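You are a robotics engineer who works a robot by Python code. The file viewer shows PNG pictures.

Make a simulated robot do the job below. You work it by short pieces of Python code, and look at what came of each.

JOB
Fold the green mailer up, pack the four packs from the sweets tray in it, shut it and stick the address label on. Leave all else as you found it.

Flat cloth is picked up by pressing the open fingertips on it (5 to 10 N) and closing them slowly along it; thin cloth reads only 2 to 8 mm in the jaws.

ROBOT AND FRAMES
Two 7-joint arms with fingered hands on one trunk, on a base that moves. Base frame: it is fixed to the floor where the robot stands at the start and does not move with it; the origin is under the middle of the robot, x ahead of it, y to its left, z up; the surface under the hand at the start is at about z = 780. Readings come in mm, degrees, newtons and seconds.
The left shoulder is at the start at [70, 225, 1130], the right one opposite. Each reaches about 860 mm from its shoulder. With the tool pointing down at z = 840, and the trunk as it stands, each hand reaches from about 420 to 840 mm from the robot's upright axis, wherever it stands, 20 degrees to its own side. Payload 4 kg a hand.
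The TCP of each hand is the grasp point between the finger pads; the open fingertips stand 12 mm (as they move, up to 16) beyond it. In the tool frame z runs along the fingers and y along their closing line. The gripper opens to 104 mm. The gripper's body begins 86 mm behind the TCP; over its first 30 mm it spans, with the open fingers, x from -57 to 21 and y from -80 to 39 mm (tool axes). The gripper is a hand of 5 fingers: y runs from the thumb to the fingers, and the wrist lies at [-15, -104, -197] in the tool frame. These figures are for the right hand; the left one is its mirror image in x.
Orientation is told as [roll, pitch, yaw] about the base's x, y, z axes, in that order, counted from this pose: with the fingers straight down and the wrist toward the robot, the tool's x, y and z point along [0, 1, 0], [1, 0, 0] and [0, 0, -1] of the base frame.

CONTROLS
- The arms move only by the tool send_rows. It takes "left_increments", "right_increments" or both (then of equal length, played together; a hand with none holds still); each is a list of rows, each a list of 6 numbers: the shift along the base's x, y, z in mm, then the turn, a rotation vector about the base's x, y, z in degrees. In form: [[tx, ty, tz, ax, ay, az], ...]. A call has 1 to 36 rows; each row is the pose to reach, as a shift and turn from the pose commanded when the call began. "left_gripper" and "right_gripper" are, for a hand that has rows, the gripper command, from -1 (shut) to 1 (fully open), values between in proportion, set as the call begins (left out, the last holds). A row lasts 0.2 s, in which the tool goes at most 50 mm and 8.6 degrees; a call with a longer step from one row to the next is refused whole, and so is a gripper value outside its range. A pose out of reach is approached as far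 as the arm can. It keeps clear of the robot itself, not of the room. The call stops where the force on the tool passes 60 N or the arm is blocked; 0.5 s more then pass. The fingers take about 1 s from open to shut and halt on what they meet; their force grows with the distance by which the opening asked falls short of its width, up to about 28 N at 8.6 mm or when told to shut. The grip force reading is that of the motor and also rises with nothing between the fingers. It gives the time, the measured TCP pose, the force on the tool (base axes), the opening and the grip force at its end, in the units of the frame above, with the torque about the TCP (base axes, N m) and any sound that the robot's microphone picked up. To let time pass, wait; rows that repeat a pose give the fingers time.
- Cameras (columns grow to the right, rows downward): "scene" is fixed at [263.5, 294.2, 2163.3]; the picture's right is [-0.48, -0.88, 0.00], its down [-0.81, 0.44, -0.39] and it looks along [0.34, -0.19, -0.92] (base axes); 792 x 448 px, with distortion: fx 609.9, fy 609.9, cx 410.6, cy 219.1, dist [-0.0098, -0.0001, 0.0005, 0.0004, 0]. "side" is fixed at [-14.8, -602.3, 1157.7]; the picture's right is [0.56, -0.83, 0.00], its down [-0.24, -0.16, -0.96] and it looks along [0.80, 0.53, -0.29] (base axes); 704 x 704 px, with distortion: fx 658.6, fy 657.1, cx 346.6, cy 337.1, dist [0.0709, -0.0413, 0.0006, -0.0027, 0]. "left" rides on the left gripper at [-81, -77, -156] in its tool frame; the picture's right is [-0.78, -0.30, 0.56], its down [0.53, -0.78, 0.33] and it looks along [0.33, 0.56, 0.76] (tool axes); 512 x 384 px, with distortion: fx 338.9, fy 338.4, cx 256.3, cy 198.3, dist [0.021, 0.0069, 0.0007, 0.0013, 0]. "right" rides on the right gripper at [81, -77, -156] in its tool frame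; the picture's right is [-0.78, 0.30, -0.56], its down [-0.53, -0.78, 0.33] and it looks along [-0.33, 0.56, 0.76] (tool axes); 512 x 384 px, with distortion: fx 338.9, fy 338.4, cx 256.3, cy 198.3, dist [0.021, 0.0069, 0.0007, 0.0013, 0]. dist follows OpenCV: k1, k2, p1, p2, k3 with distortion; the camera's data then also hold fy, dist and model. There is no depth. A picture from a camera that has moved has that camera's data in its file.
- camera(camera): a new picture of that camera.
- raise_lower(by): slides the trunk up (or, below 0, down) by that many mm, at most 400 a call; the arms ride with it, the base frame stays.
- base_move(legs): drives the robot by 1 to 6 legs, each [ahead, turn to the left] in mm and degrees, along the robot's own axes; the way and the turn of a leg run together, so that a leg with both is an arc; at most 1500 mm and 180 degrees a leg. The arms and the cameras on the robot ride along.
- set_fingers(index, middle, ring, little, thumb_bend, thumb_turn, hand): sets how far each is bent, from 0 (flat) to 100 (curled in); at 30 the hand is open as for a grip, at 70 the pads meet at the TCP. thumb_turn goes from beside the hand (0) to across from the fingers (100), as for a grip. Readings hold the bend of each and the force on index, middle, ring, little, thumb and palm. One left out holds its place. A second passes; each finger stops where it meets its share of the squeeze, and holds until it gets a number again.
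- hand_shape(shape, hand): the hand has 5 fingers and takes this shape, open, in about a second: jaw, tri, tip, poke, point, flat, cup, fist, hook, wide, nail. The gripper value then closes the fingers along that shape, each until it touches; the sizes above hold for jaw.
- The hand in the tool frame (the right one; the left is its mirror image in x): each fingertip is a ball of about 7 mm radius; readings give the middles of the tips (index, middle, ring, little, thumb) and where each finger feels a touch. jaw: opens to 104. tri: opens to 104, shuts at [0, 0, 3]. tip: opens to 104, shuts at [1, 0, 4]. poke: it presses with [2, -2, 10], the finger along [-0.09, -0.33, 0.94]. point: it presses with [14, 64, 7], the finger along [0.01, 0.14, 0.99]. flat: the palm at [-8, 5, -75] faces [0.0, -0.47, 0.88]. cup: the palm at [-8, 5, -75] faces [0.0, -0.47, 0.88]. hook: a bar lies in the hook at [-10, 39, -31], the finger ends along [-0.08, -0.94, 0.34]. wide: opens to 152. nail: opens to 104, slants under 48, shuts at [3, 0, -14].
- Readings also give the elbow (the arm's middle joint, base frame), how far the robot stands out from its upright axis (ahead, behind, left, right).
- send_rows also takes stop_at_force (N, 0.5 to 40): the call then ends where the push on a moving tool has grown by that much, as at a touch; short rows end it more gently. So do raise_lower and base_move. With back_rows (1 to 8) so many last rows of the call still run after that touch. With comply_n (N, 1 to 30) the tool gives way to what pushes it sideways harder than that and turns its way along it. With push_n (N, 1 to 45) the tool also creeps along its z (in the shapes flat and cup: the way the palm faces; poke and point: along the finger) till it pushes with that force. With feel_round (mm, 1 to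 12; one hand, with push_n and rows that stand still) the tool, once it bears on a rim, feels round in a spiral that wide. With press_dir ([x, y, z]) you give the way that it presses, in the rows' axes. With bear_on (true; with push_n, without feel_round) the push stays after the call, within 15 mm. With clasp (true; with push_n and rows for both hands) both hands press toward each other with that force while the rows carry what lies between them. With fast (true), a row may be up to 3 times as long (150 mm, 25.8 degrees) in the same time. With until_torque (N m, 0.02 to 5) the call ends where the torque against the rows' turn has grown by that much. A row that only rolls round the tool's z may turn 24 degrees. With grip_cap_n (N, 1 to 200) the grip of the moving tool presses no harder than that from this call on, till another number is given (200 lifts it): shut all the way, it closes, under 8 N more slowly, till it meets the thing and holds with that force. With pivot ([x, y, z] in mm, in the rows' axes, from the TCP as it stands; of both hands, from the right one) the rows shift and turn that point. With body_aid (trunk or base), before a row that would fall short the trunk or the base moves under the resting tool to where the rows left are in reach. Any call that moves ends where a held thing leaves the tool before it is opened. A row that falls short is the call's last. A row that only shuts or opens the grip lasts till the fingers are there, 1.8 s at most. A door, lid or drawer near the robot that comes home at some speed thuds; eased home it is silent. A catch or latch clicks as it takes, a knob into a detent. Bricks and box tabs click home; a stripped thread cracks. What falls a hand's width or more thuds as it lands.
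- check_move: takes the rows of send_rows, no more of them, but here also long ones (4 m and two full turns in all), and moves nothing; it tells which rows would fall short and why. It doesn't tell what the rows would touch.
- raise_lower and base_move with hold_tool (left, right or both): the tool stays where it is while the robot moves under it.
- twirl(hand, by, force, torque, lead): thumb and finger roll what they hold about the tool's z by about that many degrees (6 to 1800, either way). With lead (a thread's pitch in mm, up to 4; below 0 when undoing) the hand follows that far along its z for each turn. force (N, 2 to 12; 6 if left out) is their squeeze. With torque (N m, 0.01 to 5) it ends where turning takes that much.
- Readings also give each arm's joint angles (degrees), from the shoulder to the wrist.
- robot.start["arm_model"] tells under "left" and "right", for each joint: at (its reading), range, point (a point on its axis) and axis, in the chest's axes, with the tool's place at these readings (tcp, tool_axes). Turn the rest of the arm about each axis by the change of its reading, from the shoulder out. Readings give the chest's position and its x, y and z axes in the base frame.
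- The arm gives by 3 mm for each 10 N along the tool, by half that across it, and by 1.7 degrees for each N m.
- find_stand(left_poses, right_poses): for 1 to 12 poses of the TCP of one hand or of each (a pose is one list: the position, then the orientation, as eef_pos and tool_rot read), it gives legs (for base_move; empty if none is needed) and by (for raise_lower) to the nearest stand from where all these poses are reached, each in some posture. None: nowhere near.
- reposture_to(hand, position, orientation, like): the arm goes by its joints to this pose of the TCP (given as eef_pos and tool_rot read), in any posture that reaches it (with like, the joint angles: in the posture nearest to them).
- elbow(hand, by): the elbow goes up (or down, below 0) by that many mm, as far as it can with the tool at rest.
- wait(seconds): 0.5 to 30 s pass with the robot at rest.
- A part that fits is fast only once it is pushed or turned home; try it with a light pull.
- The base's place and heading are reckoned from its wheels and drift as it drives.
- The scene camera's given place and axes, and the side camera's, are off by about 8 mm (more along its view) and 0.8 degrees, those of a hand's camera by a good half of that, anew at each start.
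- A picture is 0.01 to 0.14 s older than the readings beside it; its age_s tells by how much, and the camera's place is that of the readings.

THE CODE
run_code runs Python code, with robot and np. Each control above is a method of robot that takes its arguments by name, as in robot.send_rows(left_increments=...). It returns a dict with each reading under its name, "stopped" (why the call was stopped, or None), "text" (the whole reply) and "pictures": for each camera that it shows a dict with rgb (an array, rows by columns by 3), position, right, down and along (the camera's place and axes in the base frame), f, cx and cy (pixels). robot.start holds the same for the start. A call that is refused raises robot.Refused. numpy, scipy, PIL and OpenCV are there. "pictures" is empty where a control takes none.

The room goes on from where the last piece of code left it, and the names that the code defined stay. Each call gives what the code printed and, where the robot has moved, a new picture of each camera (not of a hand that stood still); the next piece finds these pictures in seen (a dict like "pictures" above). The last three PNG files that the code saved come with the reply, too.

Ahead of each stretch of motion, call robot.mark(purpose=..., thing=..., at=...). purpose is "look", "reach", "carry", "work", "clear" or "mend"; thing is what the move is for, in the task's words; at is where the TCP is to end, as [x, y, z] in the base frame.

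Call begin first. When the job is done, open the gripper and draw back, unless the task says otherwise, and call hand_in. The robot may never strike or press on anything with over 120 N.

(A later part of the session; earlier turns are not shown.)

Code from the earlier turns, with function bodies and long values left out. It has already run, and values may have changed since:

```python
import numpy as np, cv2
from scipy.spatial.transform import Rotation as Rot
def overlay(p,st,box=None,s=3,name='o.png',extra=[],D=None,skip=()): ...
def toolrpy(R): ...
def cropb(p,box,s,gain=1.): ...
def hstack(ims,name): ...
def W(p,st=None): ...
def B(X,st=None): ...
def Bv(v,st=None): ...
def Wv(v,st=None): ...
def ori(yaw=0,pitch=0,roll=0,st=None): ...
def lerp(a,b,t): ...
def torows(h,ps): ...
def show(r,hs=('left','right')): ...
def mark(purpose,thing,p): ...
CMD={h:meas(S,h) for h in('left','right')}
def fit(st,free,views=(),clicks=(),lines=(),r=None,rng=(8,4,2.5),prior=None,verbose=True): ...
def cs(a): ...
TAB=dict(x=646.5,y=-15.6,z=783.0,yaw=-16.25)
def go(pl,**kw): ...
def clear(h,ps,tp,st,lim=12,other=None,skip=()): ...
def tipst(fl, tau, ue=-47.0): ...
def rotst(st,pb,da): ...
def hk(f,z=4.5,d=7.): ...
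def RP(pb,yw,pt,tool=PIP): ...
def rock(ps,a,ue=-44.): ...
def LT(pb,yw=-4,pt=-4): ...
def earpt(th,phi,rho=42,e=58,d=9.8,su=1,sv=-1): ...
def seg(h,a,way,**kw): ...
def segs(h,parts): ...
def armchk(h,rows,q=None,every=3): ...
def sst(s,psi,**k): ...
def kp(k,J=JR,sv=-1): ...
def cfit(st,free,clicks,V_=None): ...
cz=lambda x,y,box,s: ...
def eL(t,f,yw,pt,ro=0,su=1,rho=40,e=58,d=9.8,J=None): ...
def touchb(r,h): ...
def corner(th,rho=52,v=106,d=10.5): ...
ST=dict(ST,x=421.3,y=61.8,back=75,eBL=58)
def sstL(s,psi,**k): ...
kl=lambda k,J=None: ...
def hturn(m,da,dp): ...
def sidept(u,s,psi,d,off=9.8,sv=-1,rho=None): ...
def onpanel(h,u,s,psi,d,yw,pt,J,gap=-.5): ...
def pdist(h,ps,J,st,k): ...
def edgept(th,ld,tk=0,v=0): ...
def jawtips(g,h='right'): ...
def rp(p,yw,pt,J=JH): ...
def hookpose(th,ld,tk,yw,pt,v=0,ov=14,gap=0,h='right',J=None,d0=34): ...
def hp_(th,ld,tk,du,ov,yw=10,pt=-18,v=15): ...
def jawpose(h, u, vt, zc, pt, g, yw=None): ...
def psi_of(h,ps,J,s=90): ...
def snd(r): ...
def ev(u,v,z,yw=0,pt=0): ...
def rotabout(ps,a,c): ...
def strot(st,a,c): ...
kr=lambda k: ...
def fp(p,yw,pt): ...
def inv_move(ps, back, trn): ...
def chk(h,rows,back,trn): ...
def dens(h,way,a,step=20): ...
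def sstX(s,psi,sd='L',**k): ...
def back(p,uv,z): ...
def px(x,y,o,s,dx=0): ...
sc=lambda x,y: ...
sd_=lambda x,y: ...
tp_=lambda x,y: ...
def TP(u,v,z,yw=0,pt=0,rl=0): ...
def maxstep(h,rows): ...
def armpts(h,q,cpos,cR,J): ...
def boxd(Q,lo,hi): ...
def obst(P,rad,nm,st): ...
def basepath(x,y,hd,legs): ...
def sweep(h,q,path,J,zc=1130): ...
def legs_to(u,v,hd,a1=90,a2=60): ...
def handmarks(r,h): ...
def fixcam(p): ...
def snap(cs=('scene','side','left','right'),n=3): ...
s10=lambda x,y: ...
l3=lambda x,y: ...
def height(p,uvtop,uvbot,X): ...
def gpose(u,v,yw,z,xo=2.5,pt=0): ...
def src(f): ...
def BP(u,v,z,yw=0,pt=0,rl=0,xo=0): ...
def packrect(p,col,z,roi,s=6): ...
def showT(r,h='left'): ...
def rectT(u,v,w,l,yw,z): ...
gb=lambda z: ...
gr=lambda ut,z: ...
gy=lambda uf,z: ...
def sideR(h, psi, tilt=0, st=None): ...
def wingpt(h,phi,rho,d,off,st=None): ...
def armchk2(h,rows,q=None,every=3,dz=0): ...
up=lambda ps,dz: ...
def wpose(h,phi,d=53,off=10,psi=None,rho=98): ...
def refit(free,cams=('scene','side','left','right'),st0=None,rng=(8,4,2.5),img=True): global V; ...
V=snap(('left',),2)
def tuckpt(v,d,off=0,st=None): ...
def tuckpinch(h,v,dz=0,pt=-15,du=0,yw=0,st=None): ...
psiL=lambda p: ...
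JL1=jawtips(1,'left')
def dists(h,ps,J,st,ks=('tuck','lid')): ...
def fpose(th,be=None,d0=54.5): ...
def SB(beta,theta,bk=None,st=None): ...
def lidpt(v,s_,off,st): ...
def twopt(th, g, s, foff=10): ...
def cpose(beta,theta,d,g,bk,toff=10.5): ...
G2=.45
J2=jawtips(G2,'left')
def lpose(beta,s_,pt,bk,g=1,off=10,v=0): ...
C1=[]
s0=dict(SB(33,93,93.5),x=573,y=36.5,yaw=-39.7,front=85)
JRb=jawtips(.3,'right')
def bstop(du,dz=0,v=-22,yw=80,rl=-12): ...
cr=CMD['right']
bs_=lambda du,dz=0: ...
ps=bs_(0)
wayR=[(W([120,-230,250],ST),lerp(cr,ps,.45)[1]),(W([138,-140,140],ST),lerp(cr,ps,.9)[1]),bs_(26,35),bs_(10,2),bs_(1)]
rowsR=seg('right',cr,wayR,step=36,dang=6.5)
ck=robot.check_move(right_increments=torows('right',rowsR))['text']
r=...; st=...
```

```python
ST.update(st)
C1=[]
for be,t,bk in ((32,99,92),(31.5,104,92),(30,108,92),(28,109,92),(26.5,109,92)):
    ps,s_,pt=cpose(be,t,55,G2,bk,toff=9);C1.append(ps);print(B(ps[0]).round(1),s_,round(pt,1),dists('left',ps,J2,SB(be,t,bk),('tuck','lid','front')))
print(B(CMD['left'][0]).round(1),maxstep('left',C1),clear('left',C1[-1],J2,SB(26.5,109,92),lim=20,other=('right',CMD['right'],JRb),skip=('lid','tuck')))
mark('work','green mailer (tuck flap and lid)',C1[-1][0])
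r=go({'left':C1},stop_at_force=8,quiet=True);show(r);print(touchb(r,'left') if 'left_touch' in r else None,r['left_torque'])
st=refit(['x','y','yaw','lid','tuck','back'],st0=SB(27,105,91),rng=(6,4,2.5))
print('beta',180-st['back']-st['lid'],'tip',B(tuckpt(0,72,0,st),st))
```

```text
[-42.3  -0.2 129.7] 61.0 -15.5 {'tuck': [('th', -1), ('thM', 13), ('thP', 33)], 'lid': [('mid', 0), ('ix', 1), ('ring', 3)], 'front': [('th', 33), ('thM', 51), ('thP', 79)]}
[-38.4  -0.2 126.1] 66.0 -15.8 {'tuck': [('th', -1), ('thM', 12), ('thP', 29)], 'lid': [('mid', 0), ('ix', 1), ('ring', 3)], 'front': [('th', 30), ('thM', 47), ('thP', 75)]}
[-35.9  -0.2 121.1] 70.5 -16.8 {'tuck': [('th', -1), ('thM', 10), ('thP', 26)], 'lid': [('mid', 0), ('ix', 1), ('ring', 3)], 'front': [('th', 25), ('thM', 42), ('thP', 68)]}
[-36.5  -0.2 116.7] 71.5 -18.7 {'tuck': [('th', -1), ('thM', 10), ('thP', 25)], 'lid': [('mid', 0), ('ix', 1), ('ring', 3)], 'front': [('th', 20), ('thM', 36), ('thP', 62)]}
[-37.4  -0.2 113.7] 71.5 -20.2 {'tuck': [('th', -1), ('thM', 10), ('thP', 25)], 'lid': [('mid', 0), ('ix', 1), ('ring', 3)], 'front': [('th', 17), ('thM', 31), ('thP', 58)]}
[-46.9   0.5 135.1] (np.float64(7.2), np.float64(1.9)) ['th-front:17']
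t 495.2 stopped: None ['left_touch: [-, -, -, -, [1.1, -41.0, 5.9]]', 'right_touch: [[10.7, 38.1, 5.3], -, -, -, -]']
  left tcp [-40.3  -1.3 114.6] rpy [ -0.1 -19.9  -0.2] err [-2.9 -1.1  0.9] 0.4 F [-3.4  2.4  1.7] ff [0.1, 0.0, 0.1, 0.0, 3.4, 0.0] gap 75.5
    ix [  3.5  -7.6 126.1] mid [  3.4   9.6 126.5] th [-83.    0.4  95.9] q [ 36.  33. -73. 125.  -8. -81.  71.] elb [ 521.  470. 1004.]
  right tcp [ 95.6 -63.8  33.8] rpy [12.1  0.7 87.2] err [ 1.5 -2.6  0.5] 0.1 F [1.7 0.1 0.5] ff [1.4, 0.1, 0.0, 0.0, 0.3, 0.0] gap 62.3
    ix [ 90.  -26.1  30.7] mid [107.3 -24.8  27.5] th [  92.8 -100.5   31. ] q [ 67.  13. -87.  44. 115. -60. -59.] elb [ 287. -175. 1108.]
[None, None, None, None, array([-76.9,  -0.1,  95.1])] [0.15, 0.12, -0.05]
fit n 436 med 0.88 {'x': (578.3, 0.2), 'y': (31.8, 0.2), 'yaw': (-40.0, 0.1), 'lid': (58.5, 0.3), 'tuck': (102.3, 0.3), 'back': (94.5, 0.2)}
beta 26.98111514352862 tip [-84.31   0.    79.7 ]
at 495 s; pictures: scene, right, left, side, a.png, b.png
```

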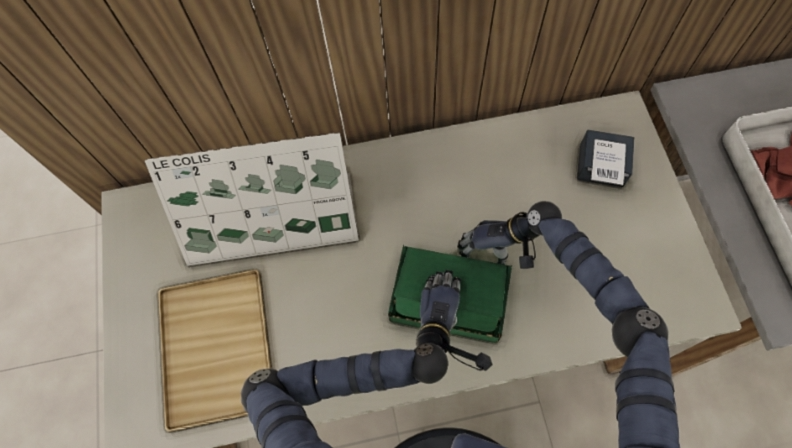

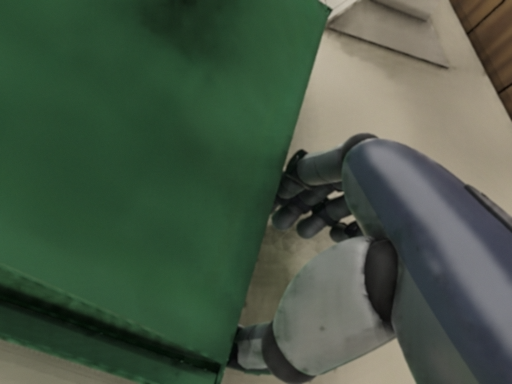

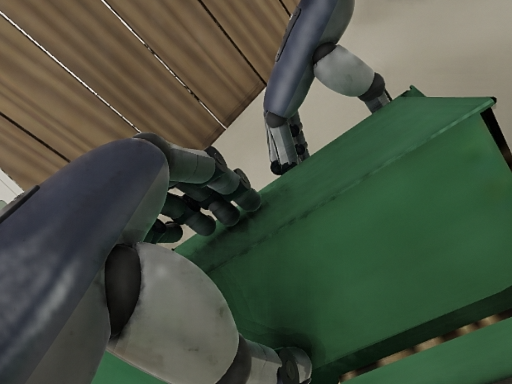

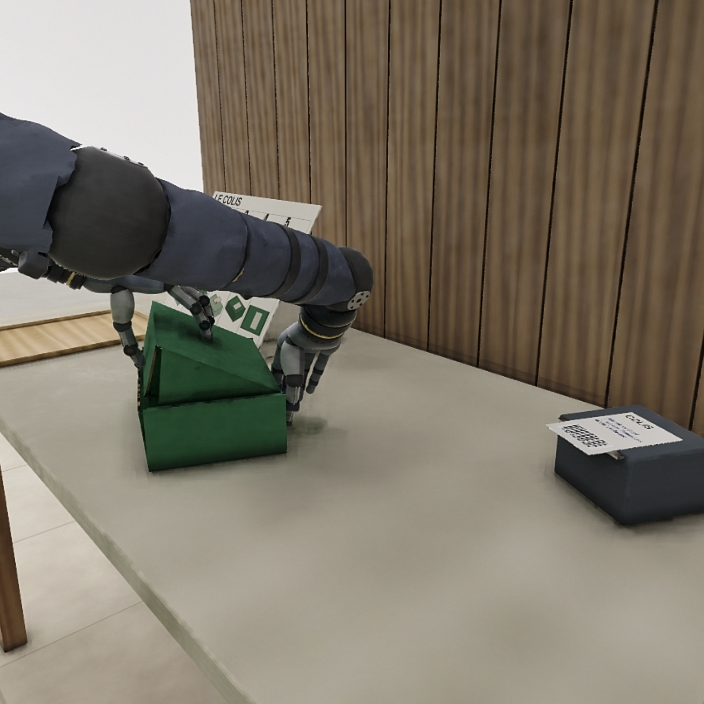

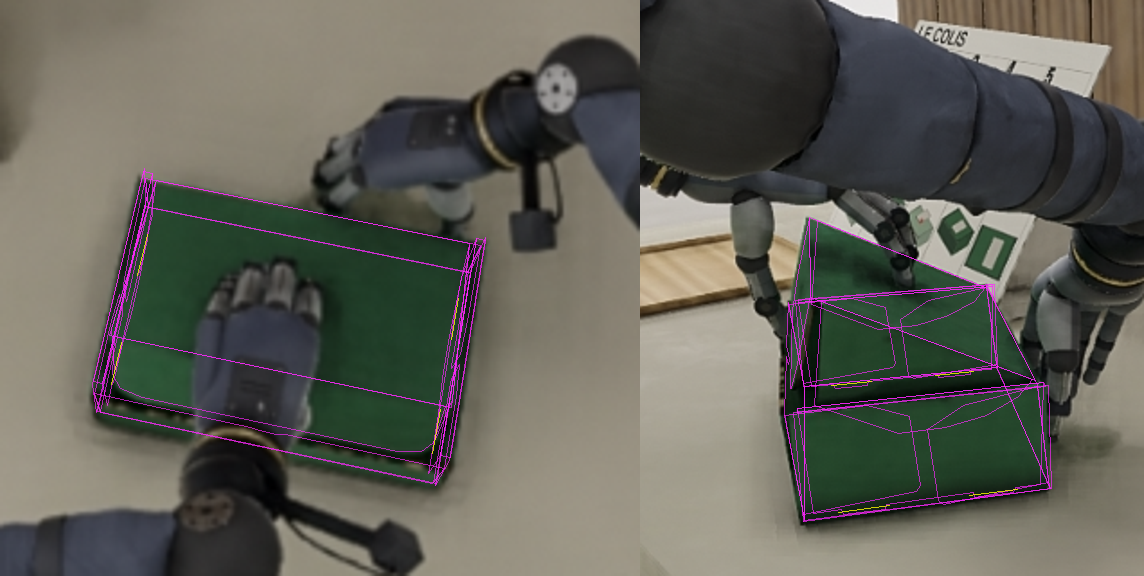

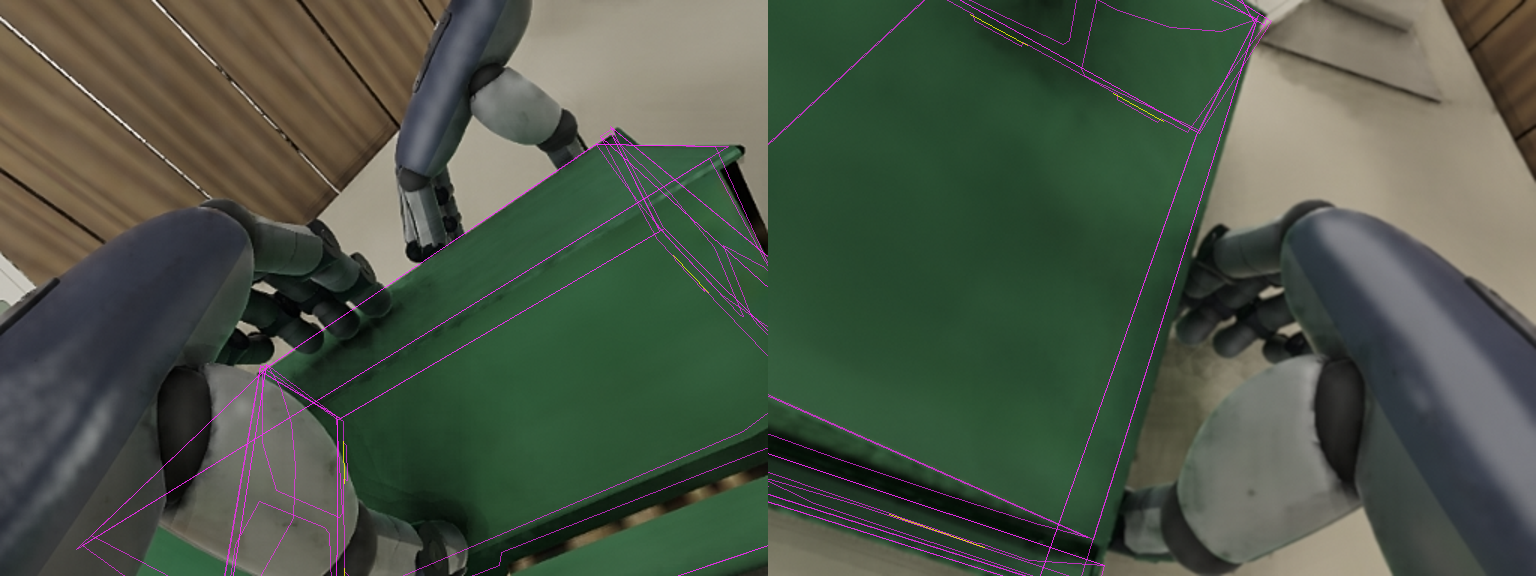

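```python
s0=dict(SB(27,103,92.5),x=575.5,y=35.3,yaw=-39.6)
st=fit(s0,['x','y','yaw','lid','tuck','back'],[V[c] for c in V],rng=(3,2,2));st={k:float(v) for k,v in st.items()}
print('beta',180-st['back']-st['lid'],'tip',B(tuckpt(0,72,0,st),st))
hstack([cropb(V['side'],(110,295,200,440),6,1.6),cropb(V['left'],(270,240,512,384),4,1.6)],'a.png')
hstack([overlay(V['side'],st,(110,295,200,440),6,None),overlay(V['left'],st,(270,240,512,384),4,None)],'b.png')
```

```text
fit n 397 med 0.67 {'x': (575.5, 0.1), 'y': (35.0, 0.2), 'yaw': (-39.5, 0.1), 'lid': (60.6, 0.2), 'tuck': (103.5, 0.3), 'back': (92.3, 0.2)}
beta 27.067763665667165 tip [-79.94  -0.    79.77]
at 495 s; pictures: a.png, b.png
```

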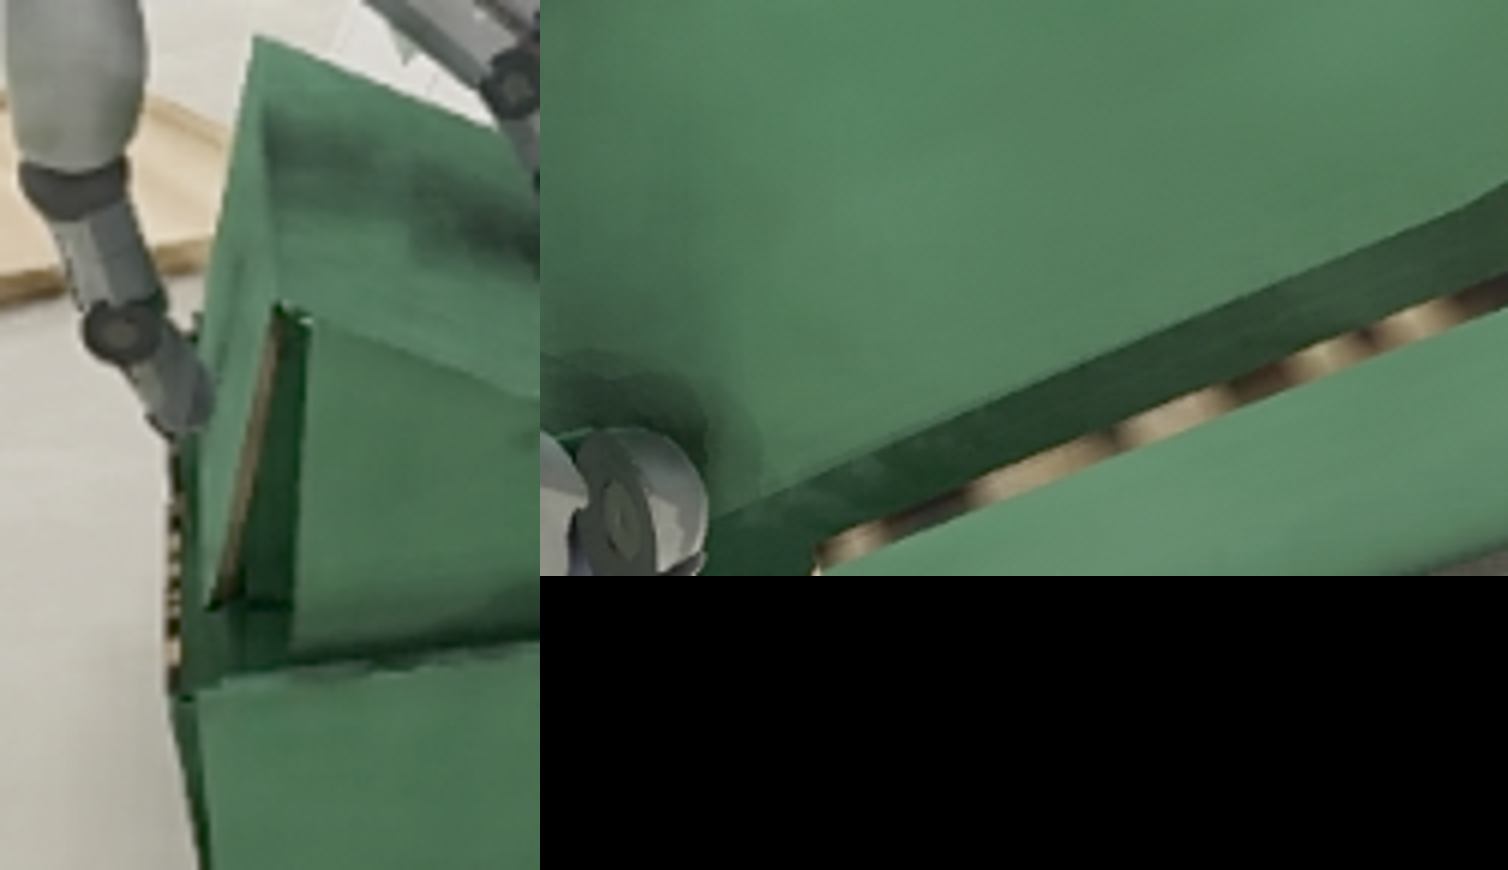

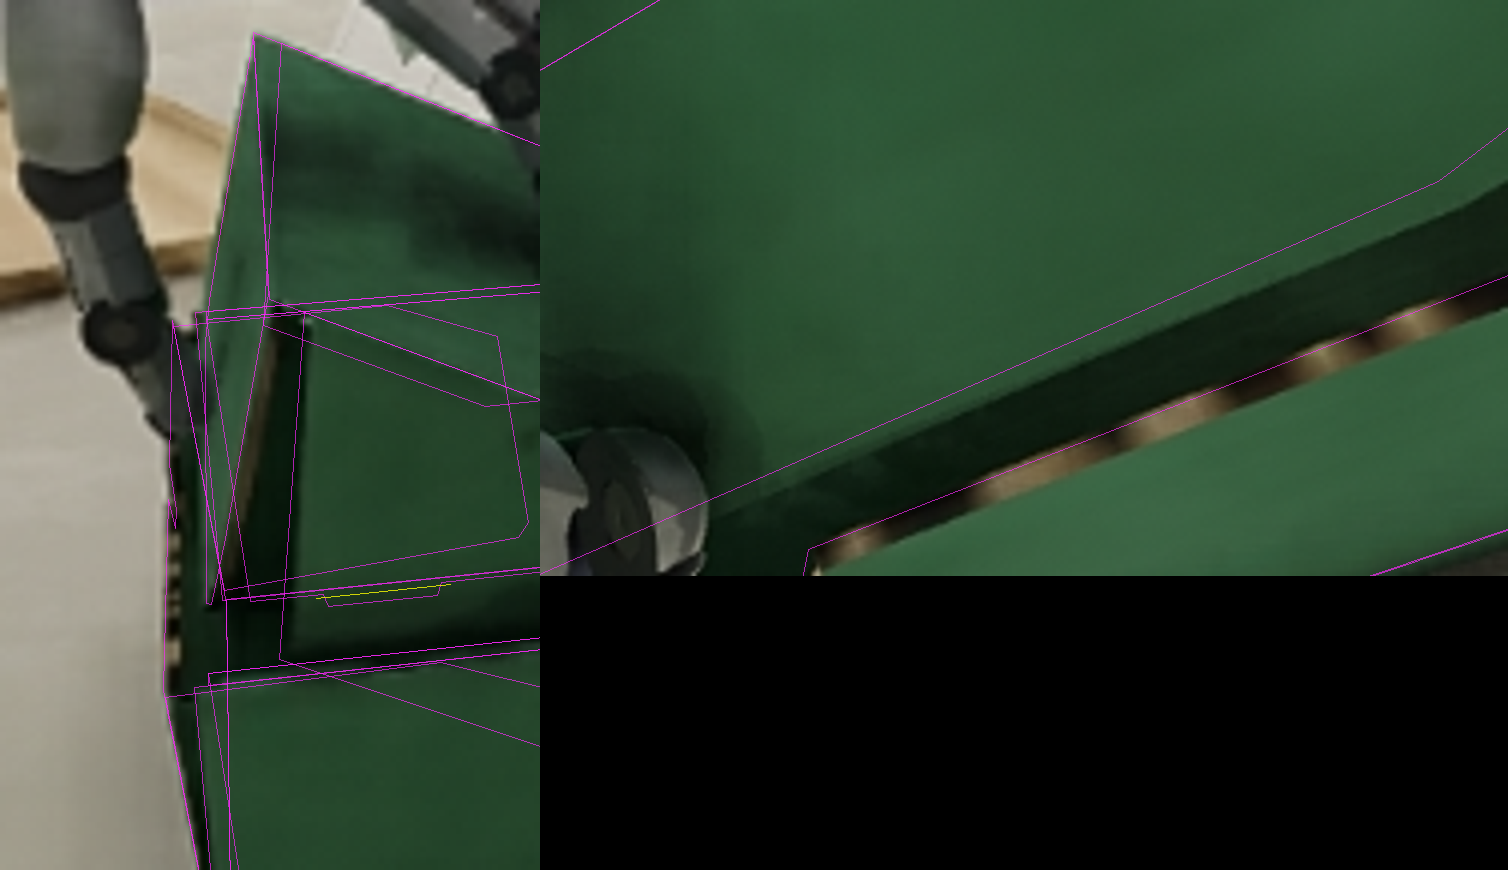

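```python
ST.update(st)
thc=B(CMD['left'][0]+CMD['left'][1]@J2[4]);print(thc)
C2=[]
for be,dz,du in ((25,-4,0),(23,-7,-.5),(21,-9,-1.5),(19,-9.5,-2.5),(17.5,-9.5,-3.5)):
    ps,s_,pt=twopt(thc+np.array([du,0,dz]),G2,SB(be,100,92));C2.append(ps);print(B(ps[0]).round(1),s_,round(pt,1),dists('left',ps,J2,SB(be,100,92),('tuck','lid','front')))
print(B(CMD['left'][0]).round(1),maxstep('left',C2))
r=go({'left':C2},stop_at_force=7,quiet=True);show(r);print(touchb(r,'left') if 'left_touch' in r else None,r['left_torque'])
st=refit(['x','y','yaw','lid','tuck','back'],st0=SB(18,100,92),rng=(4,3,2))
print('beta',180-st['back']-st['lid'],'tip',B(tuckpt(0,72,0,st),st))
hstack([cropb(V['side'],(110,295,300,480),4,1.6),cropb(V['left'],(240,140,512,384),3,1.6)],'b.png')
```

```text
[-82.15   0.08  95.01]
[-41.   -0.2 111.3] 68.5 -22.5 {'tuck': [('th', -7), ('thM', 7), ('thP', 26)], 'lid': [('mid', 0), ('ix', 1), ('ring', 3)], 'front': [('th', 13), ('thM', 27), ('thP', 54)]}
[-41.5  -0.2 108.2] 69.75 -22.3 {'tuck': [('th', -6), ('thM', 7), ('thP', 25)], 'lid': [('mid', 0), ('ix', 1), ('ring', 3)], 'front': [('th', 10), ('thM', 25), ('thP', 52)]}
[-42.2  -0.2 105.7] 70.75 -21.6 {'tuck': [('th', -5), ('thM', 7), ('thP', 25)], 'lid': [('mid', 0), ('ix', 1), ('ring', 3)], 'front': [('th', 9), ('thM', 23), ('thP', 50)]}
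[-42.6  -0.2 103.8] 72.25 -19.7 {'tuck': [('th', -3), ('thM', 8), ('thP', 23)], 'lid': [('mid', 0), ('ix', 1), ('ring', 3)], 'front': [('th', 8), ('thM', 23), ('thP', 50)]}
[-43.1  -0.2 102.7] 73.0 -18.2 {'tuck': [('th', -2), ('thM', 8), ('thP', 23)], 'lid': [('mid', 0), ('ix', 1), ('ring', 3)], 'front': [('th', 8), ('thM', 23), ('thP', 51)]}
[-40.2  -0.  113.7] (np.float64(3.1), np.float64(2.2))
t 496.9 stopped: None ['left_touch: [[-6.7, 42.0, 8.9], [12.1, 42.7, 9.7], -, -, [0.2, -41.8, 5.8]]', 'right_touch: [[10.7, 39.9, 4.9], -, -, -, -]']
  left tcp [-42.9  -2.  104.9] rpy [ -0.2 -18.6  -0.1] err [ 0.2 -1.8  2.2] 0.5 F [-2.2  1.   3.8] ff [1.8, 2.1, 0.1, 0.0, 2.5, 0.0] gap 78.5
    ix [  1.6  -8.2 115.8] mid [  2.6   9.  115.8] th [-86.3  -2.9  86.5] q [ 36.  34. -74. 124.  -8. -80.  72.] elb [ 521.  471. 1006.]
  right tcp [ 92.9 -63.6  33.8] rpy [12.1  0.7 87.4] err [ 1.4 -3.   0.5] 0.1 F [ 1.5 -1.4 -0.6] ff [2.0, 0.1, 0.1, 0.0, 0.1, 0.0] gap 68.8
    ix [ 88.2 -22.1  30.4] mid [105.2 -23.2  27. ] th [  90.1 -105.2   31.9] q [ 67.  13. -87.  44. 115. -60. -59.] elb [ 287. -175. 1108.]
[array([ -0.3,  -8.8, 109.9]), array([  0.7,  10. , 109.3]), None, None, array([-80.7,  -1.7,  86.1])] [-0.07, -0.13, -0.02]
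fit n 435 med 0.89 {'x': (575.4, 0.1), 'y': (34.2, 0.1), 'yaw': (-39.5, 0.1), 'lid': (67.5, 0.3), 'tuck': (99.7, 0.4), 'back': (91.7, 0.2)}
beta 20.837735008366366 tip [-83.03  -0.    63.39]
at 497 s; pictures: scene, right, left, side, a.png, b.png
```

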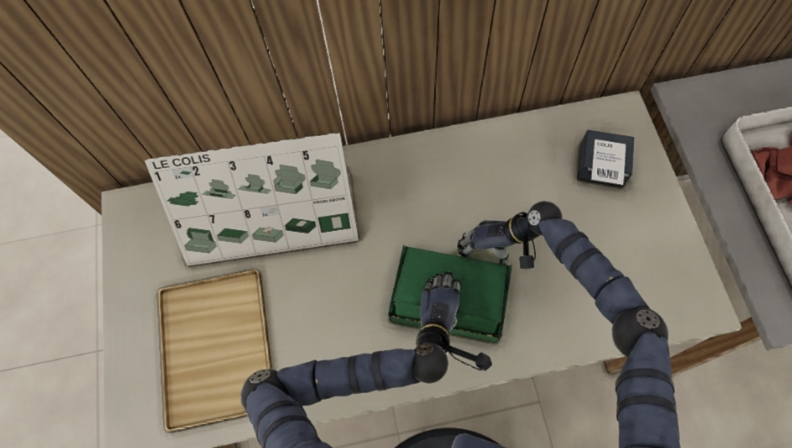

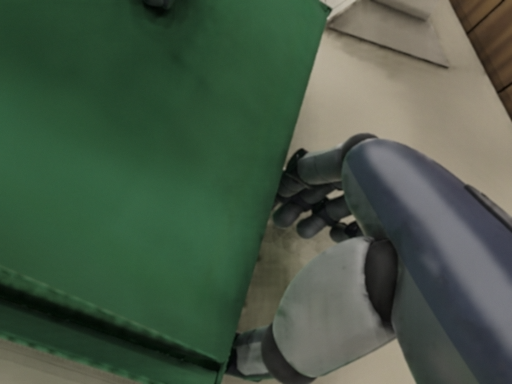

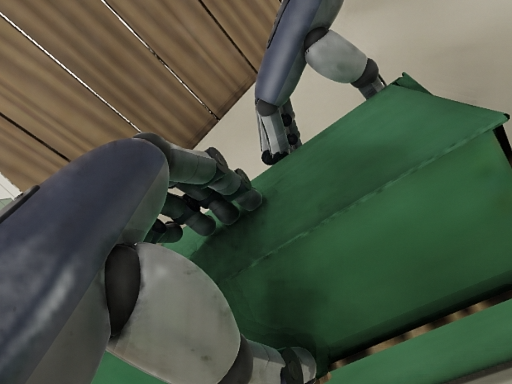

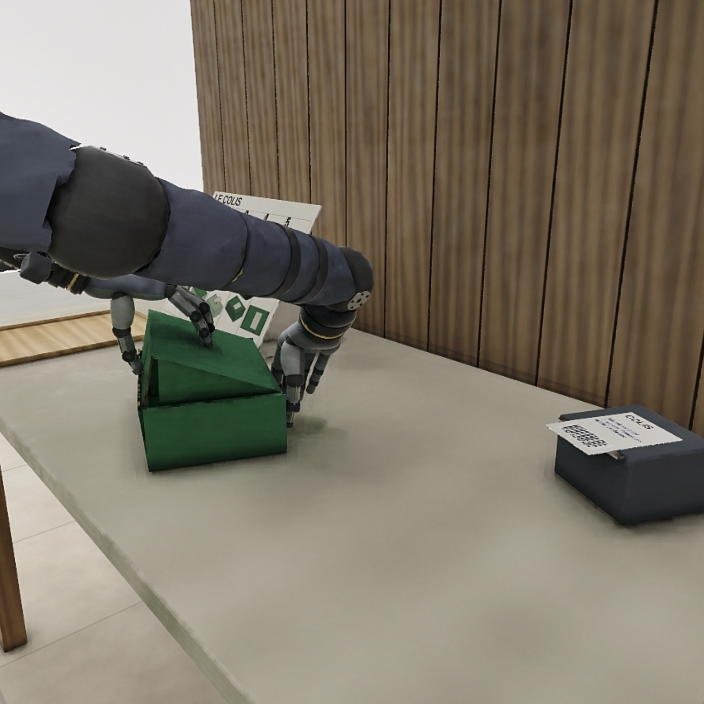

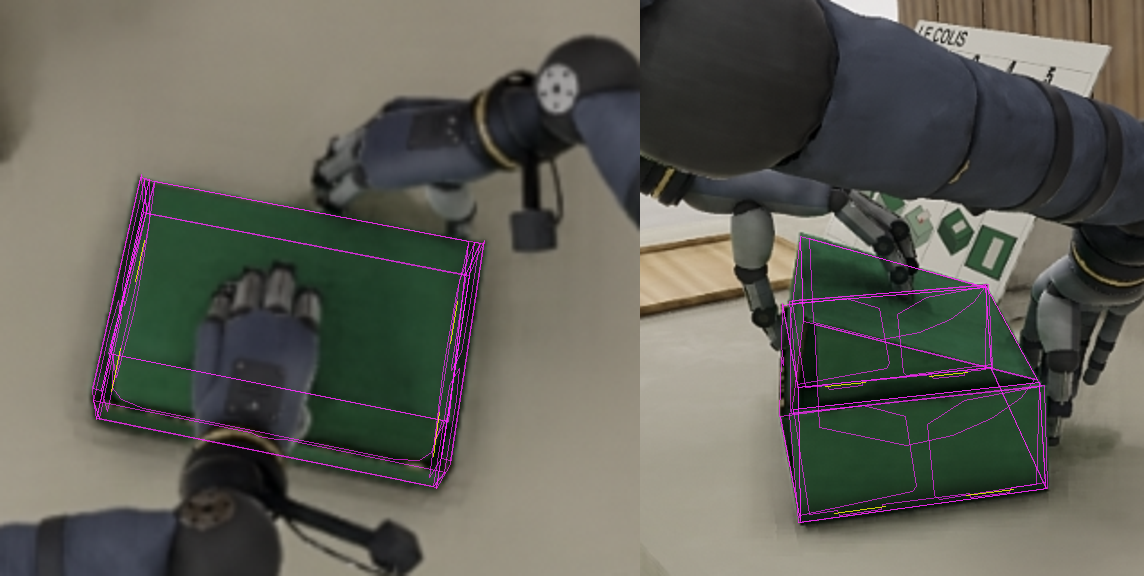

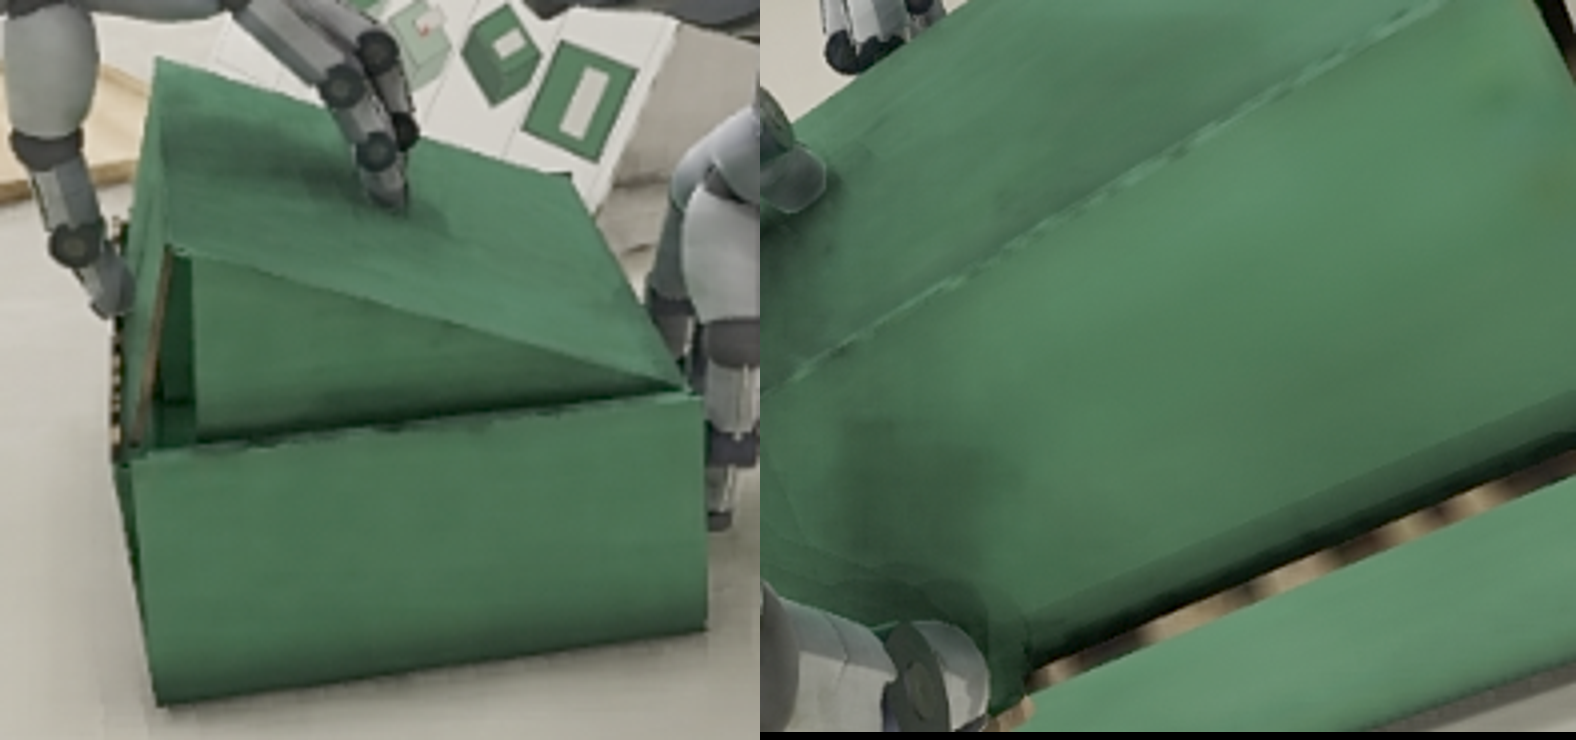

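```python
ST.update(st)
def lpose(beta,s_,pt,bk,g=1,off=10,v=0):
    J=jawtips(g,'left');R_=ori(0,pt,0,ST);return (lidpt(v+2.5,s_,off,SB(beta,55,bk))-R_@((J[0]+J[1])/2),R_)
D1=[lpose(b,s_,pt,91,off=9) for b,s_,pt in ((19,71,-15),(17,69,-12),(14,68,-10),(11,68,-9),(8,68,-8),(5,68,-8),(2,68,-8),(0,68,-8),(-2,68,-8),(-4,68,-8),(-6,68,-8),(-8,68,-8))]
for ps,b in zip(D1,(19,17,14,11,8,5,2,0,-2)): print(B(ps[0]).round(1),dists('left',ps,JL1,SB(b,92,91),('front',)))
print(B(CMD['left'][0]).round(1),maxstep('left',D1))
mark('work','green mailer (lid)',D1[8][0])
r=go({'left':D1},left_gripper=1,stop_at_force=8,quiet=True);show(r);print(snd(r),touchb(r,'left') if 'left_touch' in r else None,r['left_torque'])
st=refit(['x','y','yaw','lid','back'],st0=SB(0,86,90),rng=(5,3,2))
print('beta',180-st['back']-st['lid'])
hstack([cropb(V['side'],(110,330,300,480),4,1.6),cropb(V['left'],(240,140,512,384),3,1.6)],'b.png')
```

```text
[-57.7   0.  102.8] {'front': [('th', 22), ('thM', 35), ('thP', 61)]}
[-61.4   0.  103.6] {'front': [('th', 27), ('thM', 40), ('thP', 66)]}
[-64.4  -0.  101.5] {'front': [('th', 30), ('thM', 42), ('thP', 66)]}
[-66.   0.  98.] {'front': [('th', 31), ('thM', 41), ('thP', 65)]}
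[-67.3  -0.   94.4] {'front': [('th', 31), ('thM', 41), ('thP', 63)]}
[-68.3   0.   89.7] {'front': [('th', 32), ('thM', 39), ('thP', 60)]}
[-69.1  -0.   85. ] {'front': [('th', 32), ('thM', 37), ('thP', 56)]}
[-69.5  -0.   81.9] {'front': [('th', 32), ('thM', 36), ('thP', 54)]}
[-69.7  -0.   78.7] {'front': [('th', 32), ('thM', 35), ('thP', 52)]}
[-43.6   0.6 102.7] (np.float64(14.1), np.float64(3.2))
t 500.2 stopped: stopped in row 12 (left hand): the force on the tool changed by as much as was asked; the commanded pose now lies on the row's line, as far along as the tool got ['left_touch: [-, [8.5, 59.6, 11.8], -, -, -]']
  left tcp [-69.6  -1.6  78. ] rpy [ 0.1 -8.9  0.1] err [-0.   0.1  0.9] 0.4 F [0.3 0.9 3.1] ff [0.0, 3.7, 0.0, 0.0, 0.0, 0.0] gap 103.4
    ix [-12.1  -7.5  84.1] mid [-12.7   9.5  82. ] th [-128.3   -1.6   66.9] q [ 36.  33. -73. 123.   1. -84.  70.] elb [522. 466. 999.]
  right tcp [ 91.9 -62.6  33.9] rpy [12.2  0.6 87.4] err [ 0.9 -2.7  0.6] 0.2 F [ 0.9 -0.2  0.6] ff [0.0, 0.1, 0.0, 0.1, 0.1, 0.0] gap 68.9
    ix [ 85.2 -21.4  31.9] mid [104.2 -22.2  27.1] th [  89.1 -104.2   32. ] q [ 67.  13. -87.  44. 115. -60. -59.] elb [ 287. -175. 1108.]
[] [None, array([-8.9,  7. , 75.6]), None, None, None] [-0.1, -0.19, 0.05]
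fit n 501 med 1.05 {'x': (576.3, 0.2), 'y': (32.8, 0.1), 'yaw': (-39.1, 0.1), 'lid': (86.0, 0.2), 'back': (97.0, 0.2)}
beta -3.0162196011561235
at 500 s; pictures: scene, left, side, a.png, b.png
```

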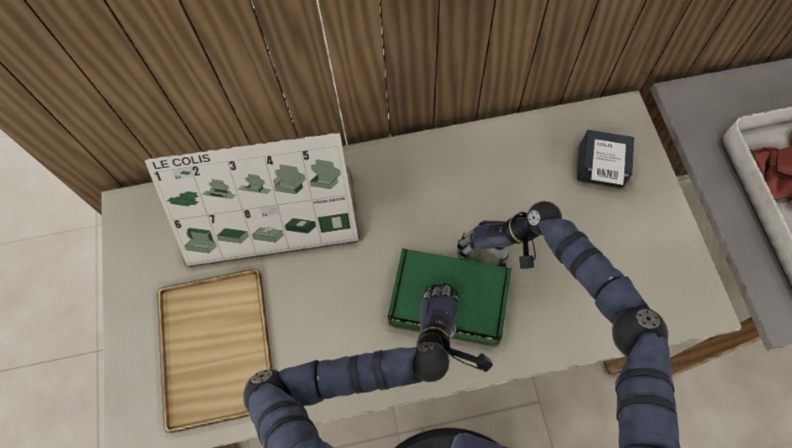

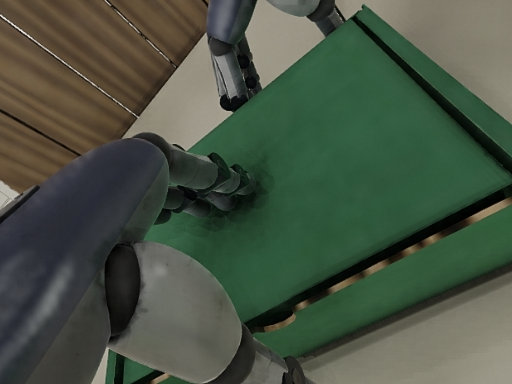

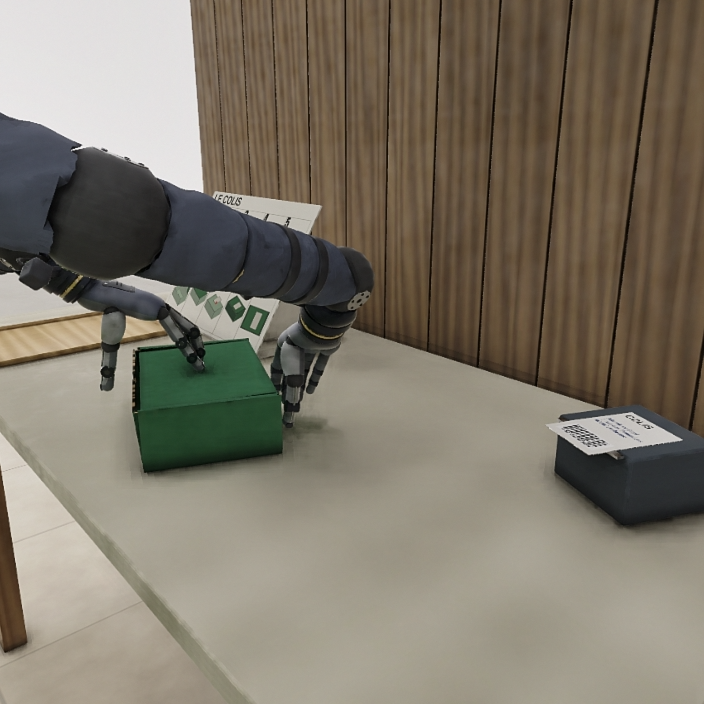

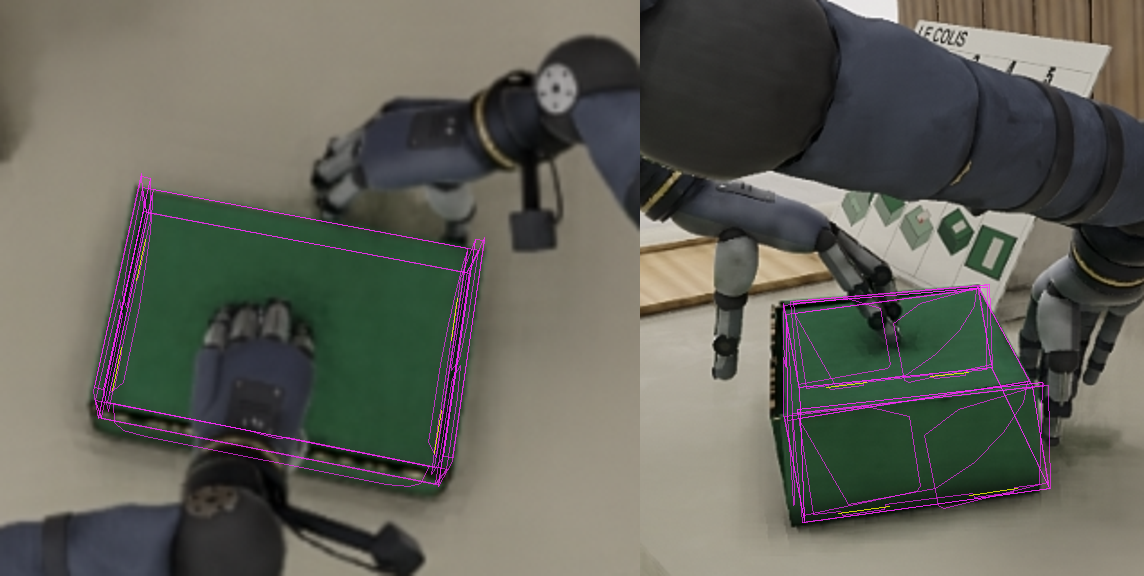

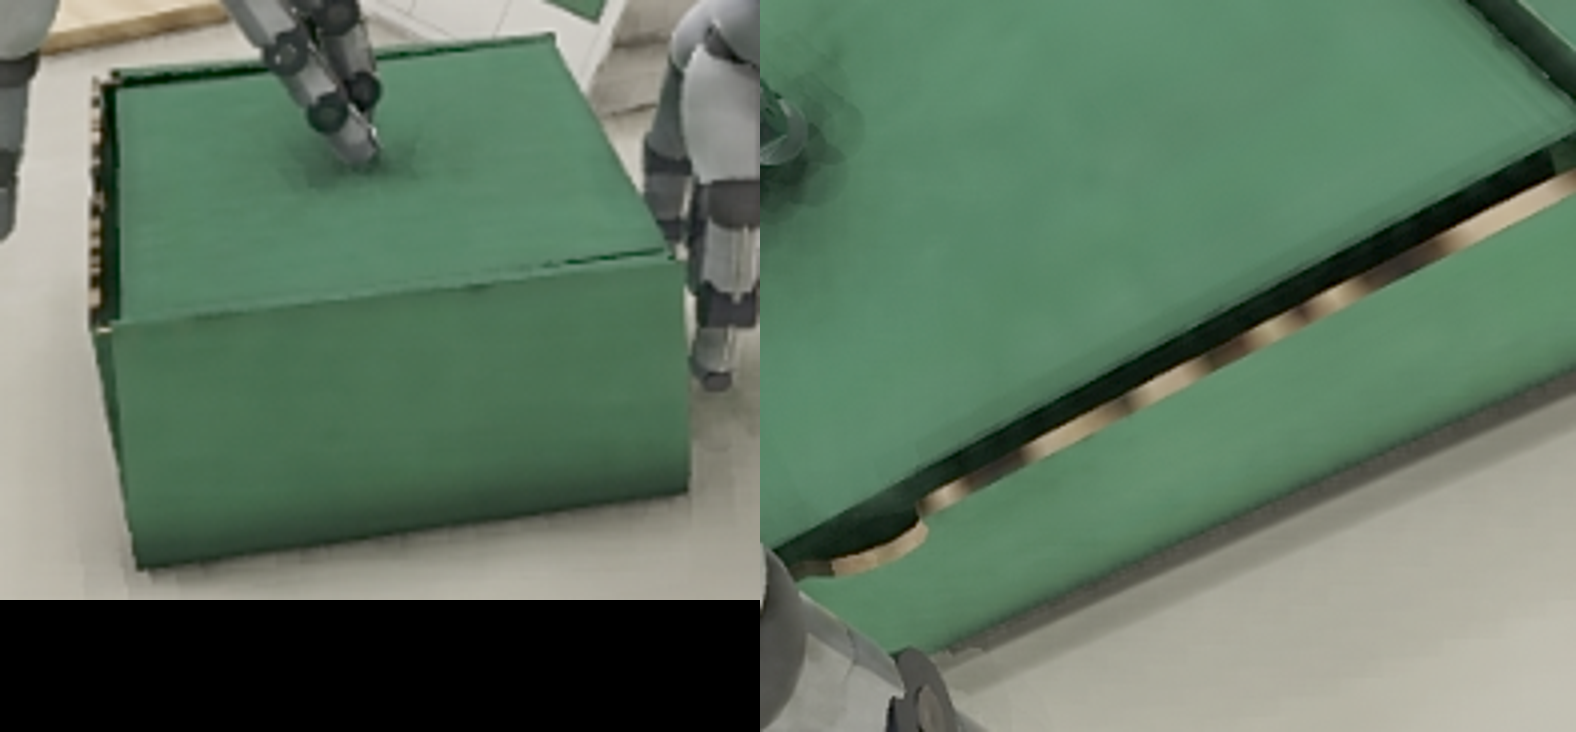

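```python
s0=dict(SB(-2,86,92.5),x=572.5,y=37,yaw=-39.3)
st=fit(s0,['x','y','yaw','lid','back','front'],[V[c] for c in ('scene','side','left')],rng=(3,2,2));st={k:float(v) for k,v in st.items()};ST.update(st)
print('beta',180-st['back']-st['lid'])
V=snap(('scene','side'),5)
LC=np.array([W([u,v,74],TAB) for u,v in ((126.5,-365.2),(94.9,-435.9),(203,-479.9),(232.8,-408.1),(126.5,-365.2))])
hstack([overlay(V['scene'],None,(565,115,650,200),8,None,[LC]),overlay(V['side'],None,(530,385,704,535),4.5,None,[LC])],'a.png')
hstack([overlay(V['scene'],st,(370,230,530,370),5,None),overlay(V['side'],st,(110,320,310,490),3.6,None)],'b.png')
nc=(LC[0]+LC[1])/2;fc=(LC[2]+LC[3])/2;LB=dict(x=nc[0],y=nc[1],z=783.,yaw=float(np.degrees(np.arctan2(*(fc-nc)[[1,0]]))));print(LB,B(nc).round(1))
def labpose(u,z,pt=-56,v=0,yw=0):
    R_=ori(yw,pt,0,LB);return (W([u,v,z],LB)-R_@np.array([0,0,3.5]),R_)
tg=labpose(14,74)
print(robot.find_stand(right_poses=[list(tg[0])+list(toolrpy(tg[1]))])['text'][:200])
for dz in (0,-50,-100): armchk2('right',[labpose(-60,90),tg],q=np.array([60,10,-40,50,0,-20,30.]),dz=dz,every=1)
```

```text
fit n 488 med 0.76 {'x': (570.6, 0.1), 'y': (37.3, 0.1), 'yaw': (-39.0, 0.1), 'lid': (91.3, 0.2), 'back': (92.5, 0.1), 'front': (90.5, 0.2)}
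beta -3.8086501752312785
{'x': np.float64(632.6920073104084), 'y': np.float64(-433.1250410275145), 'z': 783.0, 'yaw': -38.31355723425042} [ 344.5 -326.3   74. ]
legs: [[0.0, -45.0], [106.1, 0.0], [0.0, 45.0]]
by: -100.0
r 0 [ 35.  34. -52.  64. -73. -35. 127.] e 0.0 0.0 elb(box) [-201. -476.  222.] lim 45
r 1 [ 51.  20. -67.  26. -91. -34. 160.] e 0.0 0.0 elb(box) [-131. -387.  256.] lim 12
r 0 [ 22.   8.   4.  74. -15.  -4.  20.] e 0.0 0.0 elb(box) [-250. -354.  101.] lim 31
r 1 [ 38.   6.   8.  45. -16.   9.  16.] e 0.0 0.0 elb(box) [-172. -334.  153.] lim 29
r 0 [ 23.  12.  -1.  82. -17. -13.  28.] e 0.0 0.0 elb(box) [-243. -378.   57.] lim 35
r 1 [ 37.   8.   3.  56. -21.  -1.  26.] e 0.0 0.0 elb(box) [-177. -348.   99.] lim 31
at 500 s; pictures: scene, side, a.png, b.png
```

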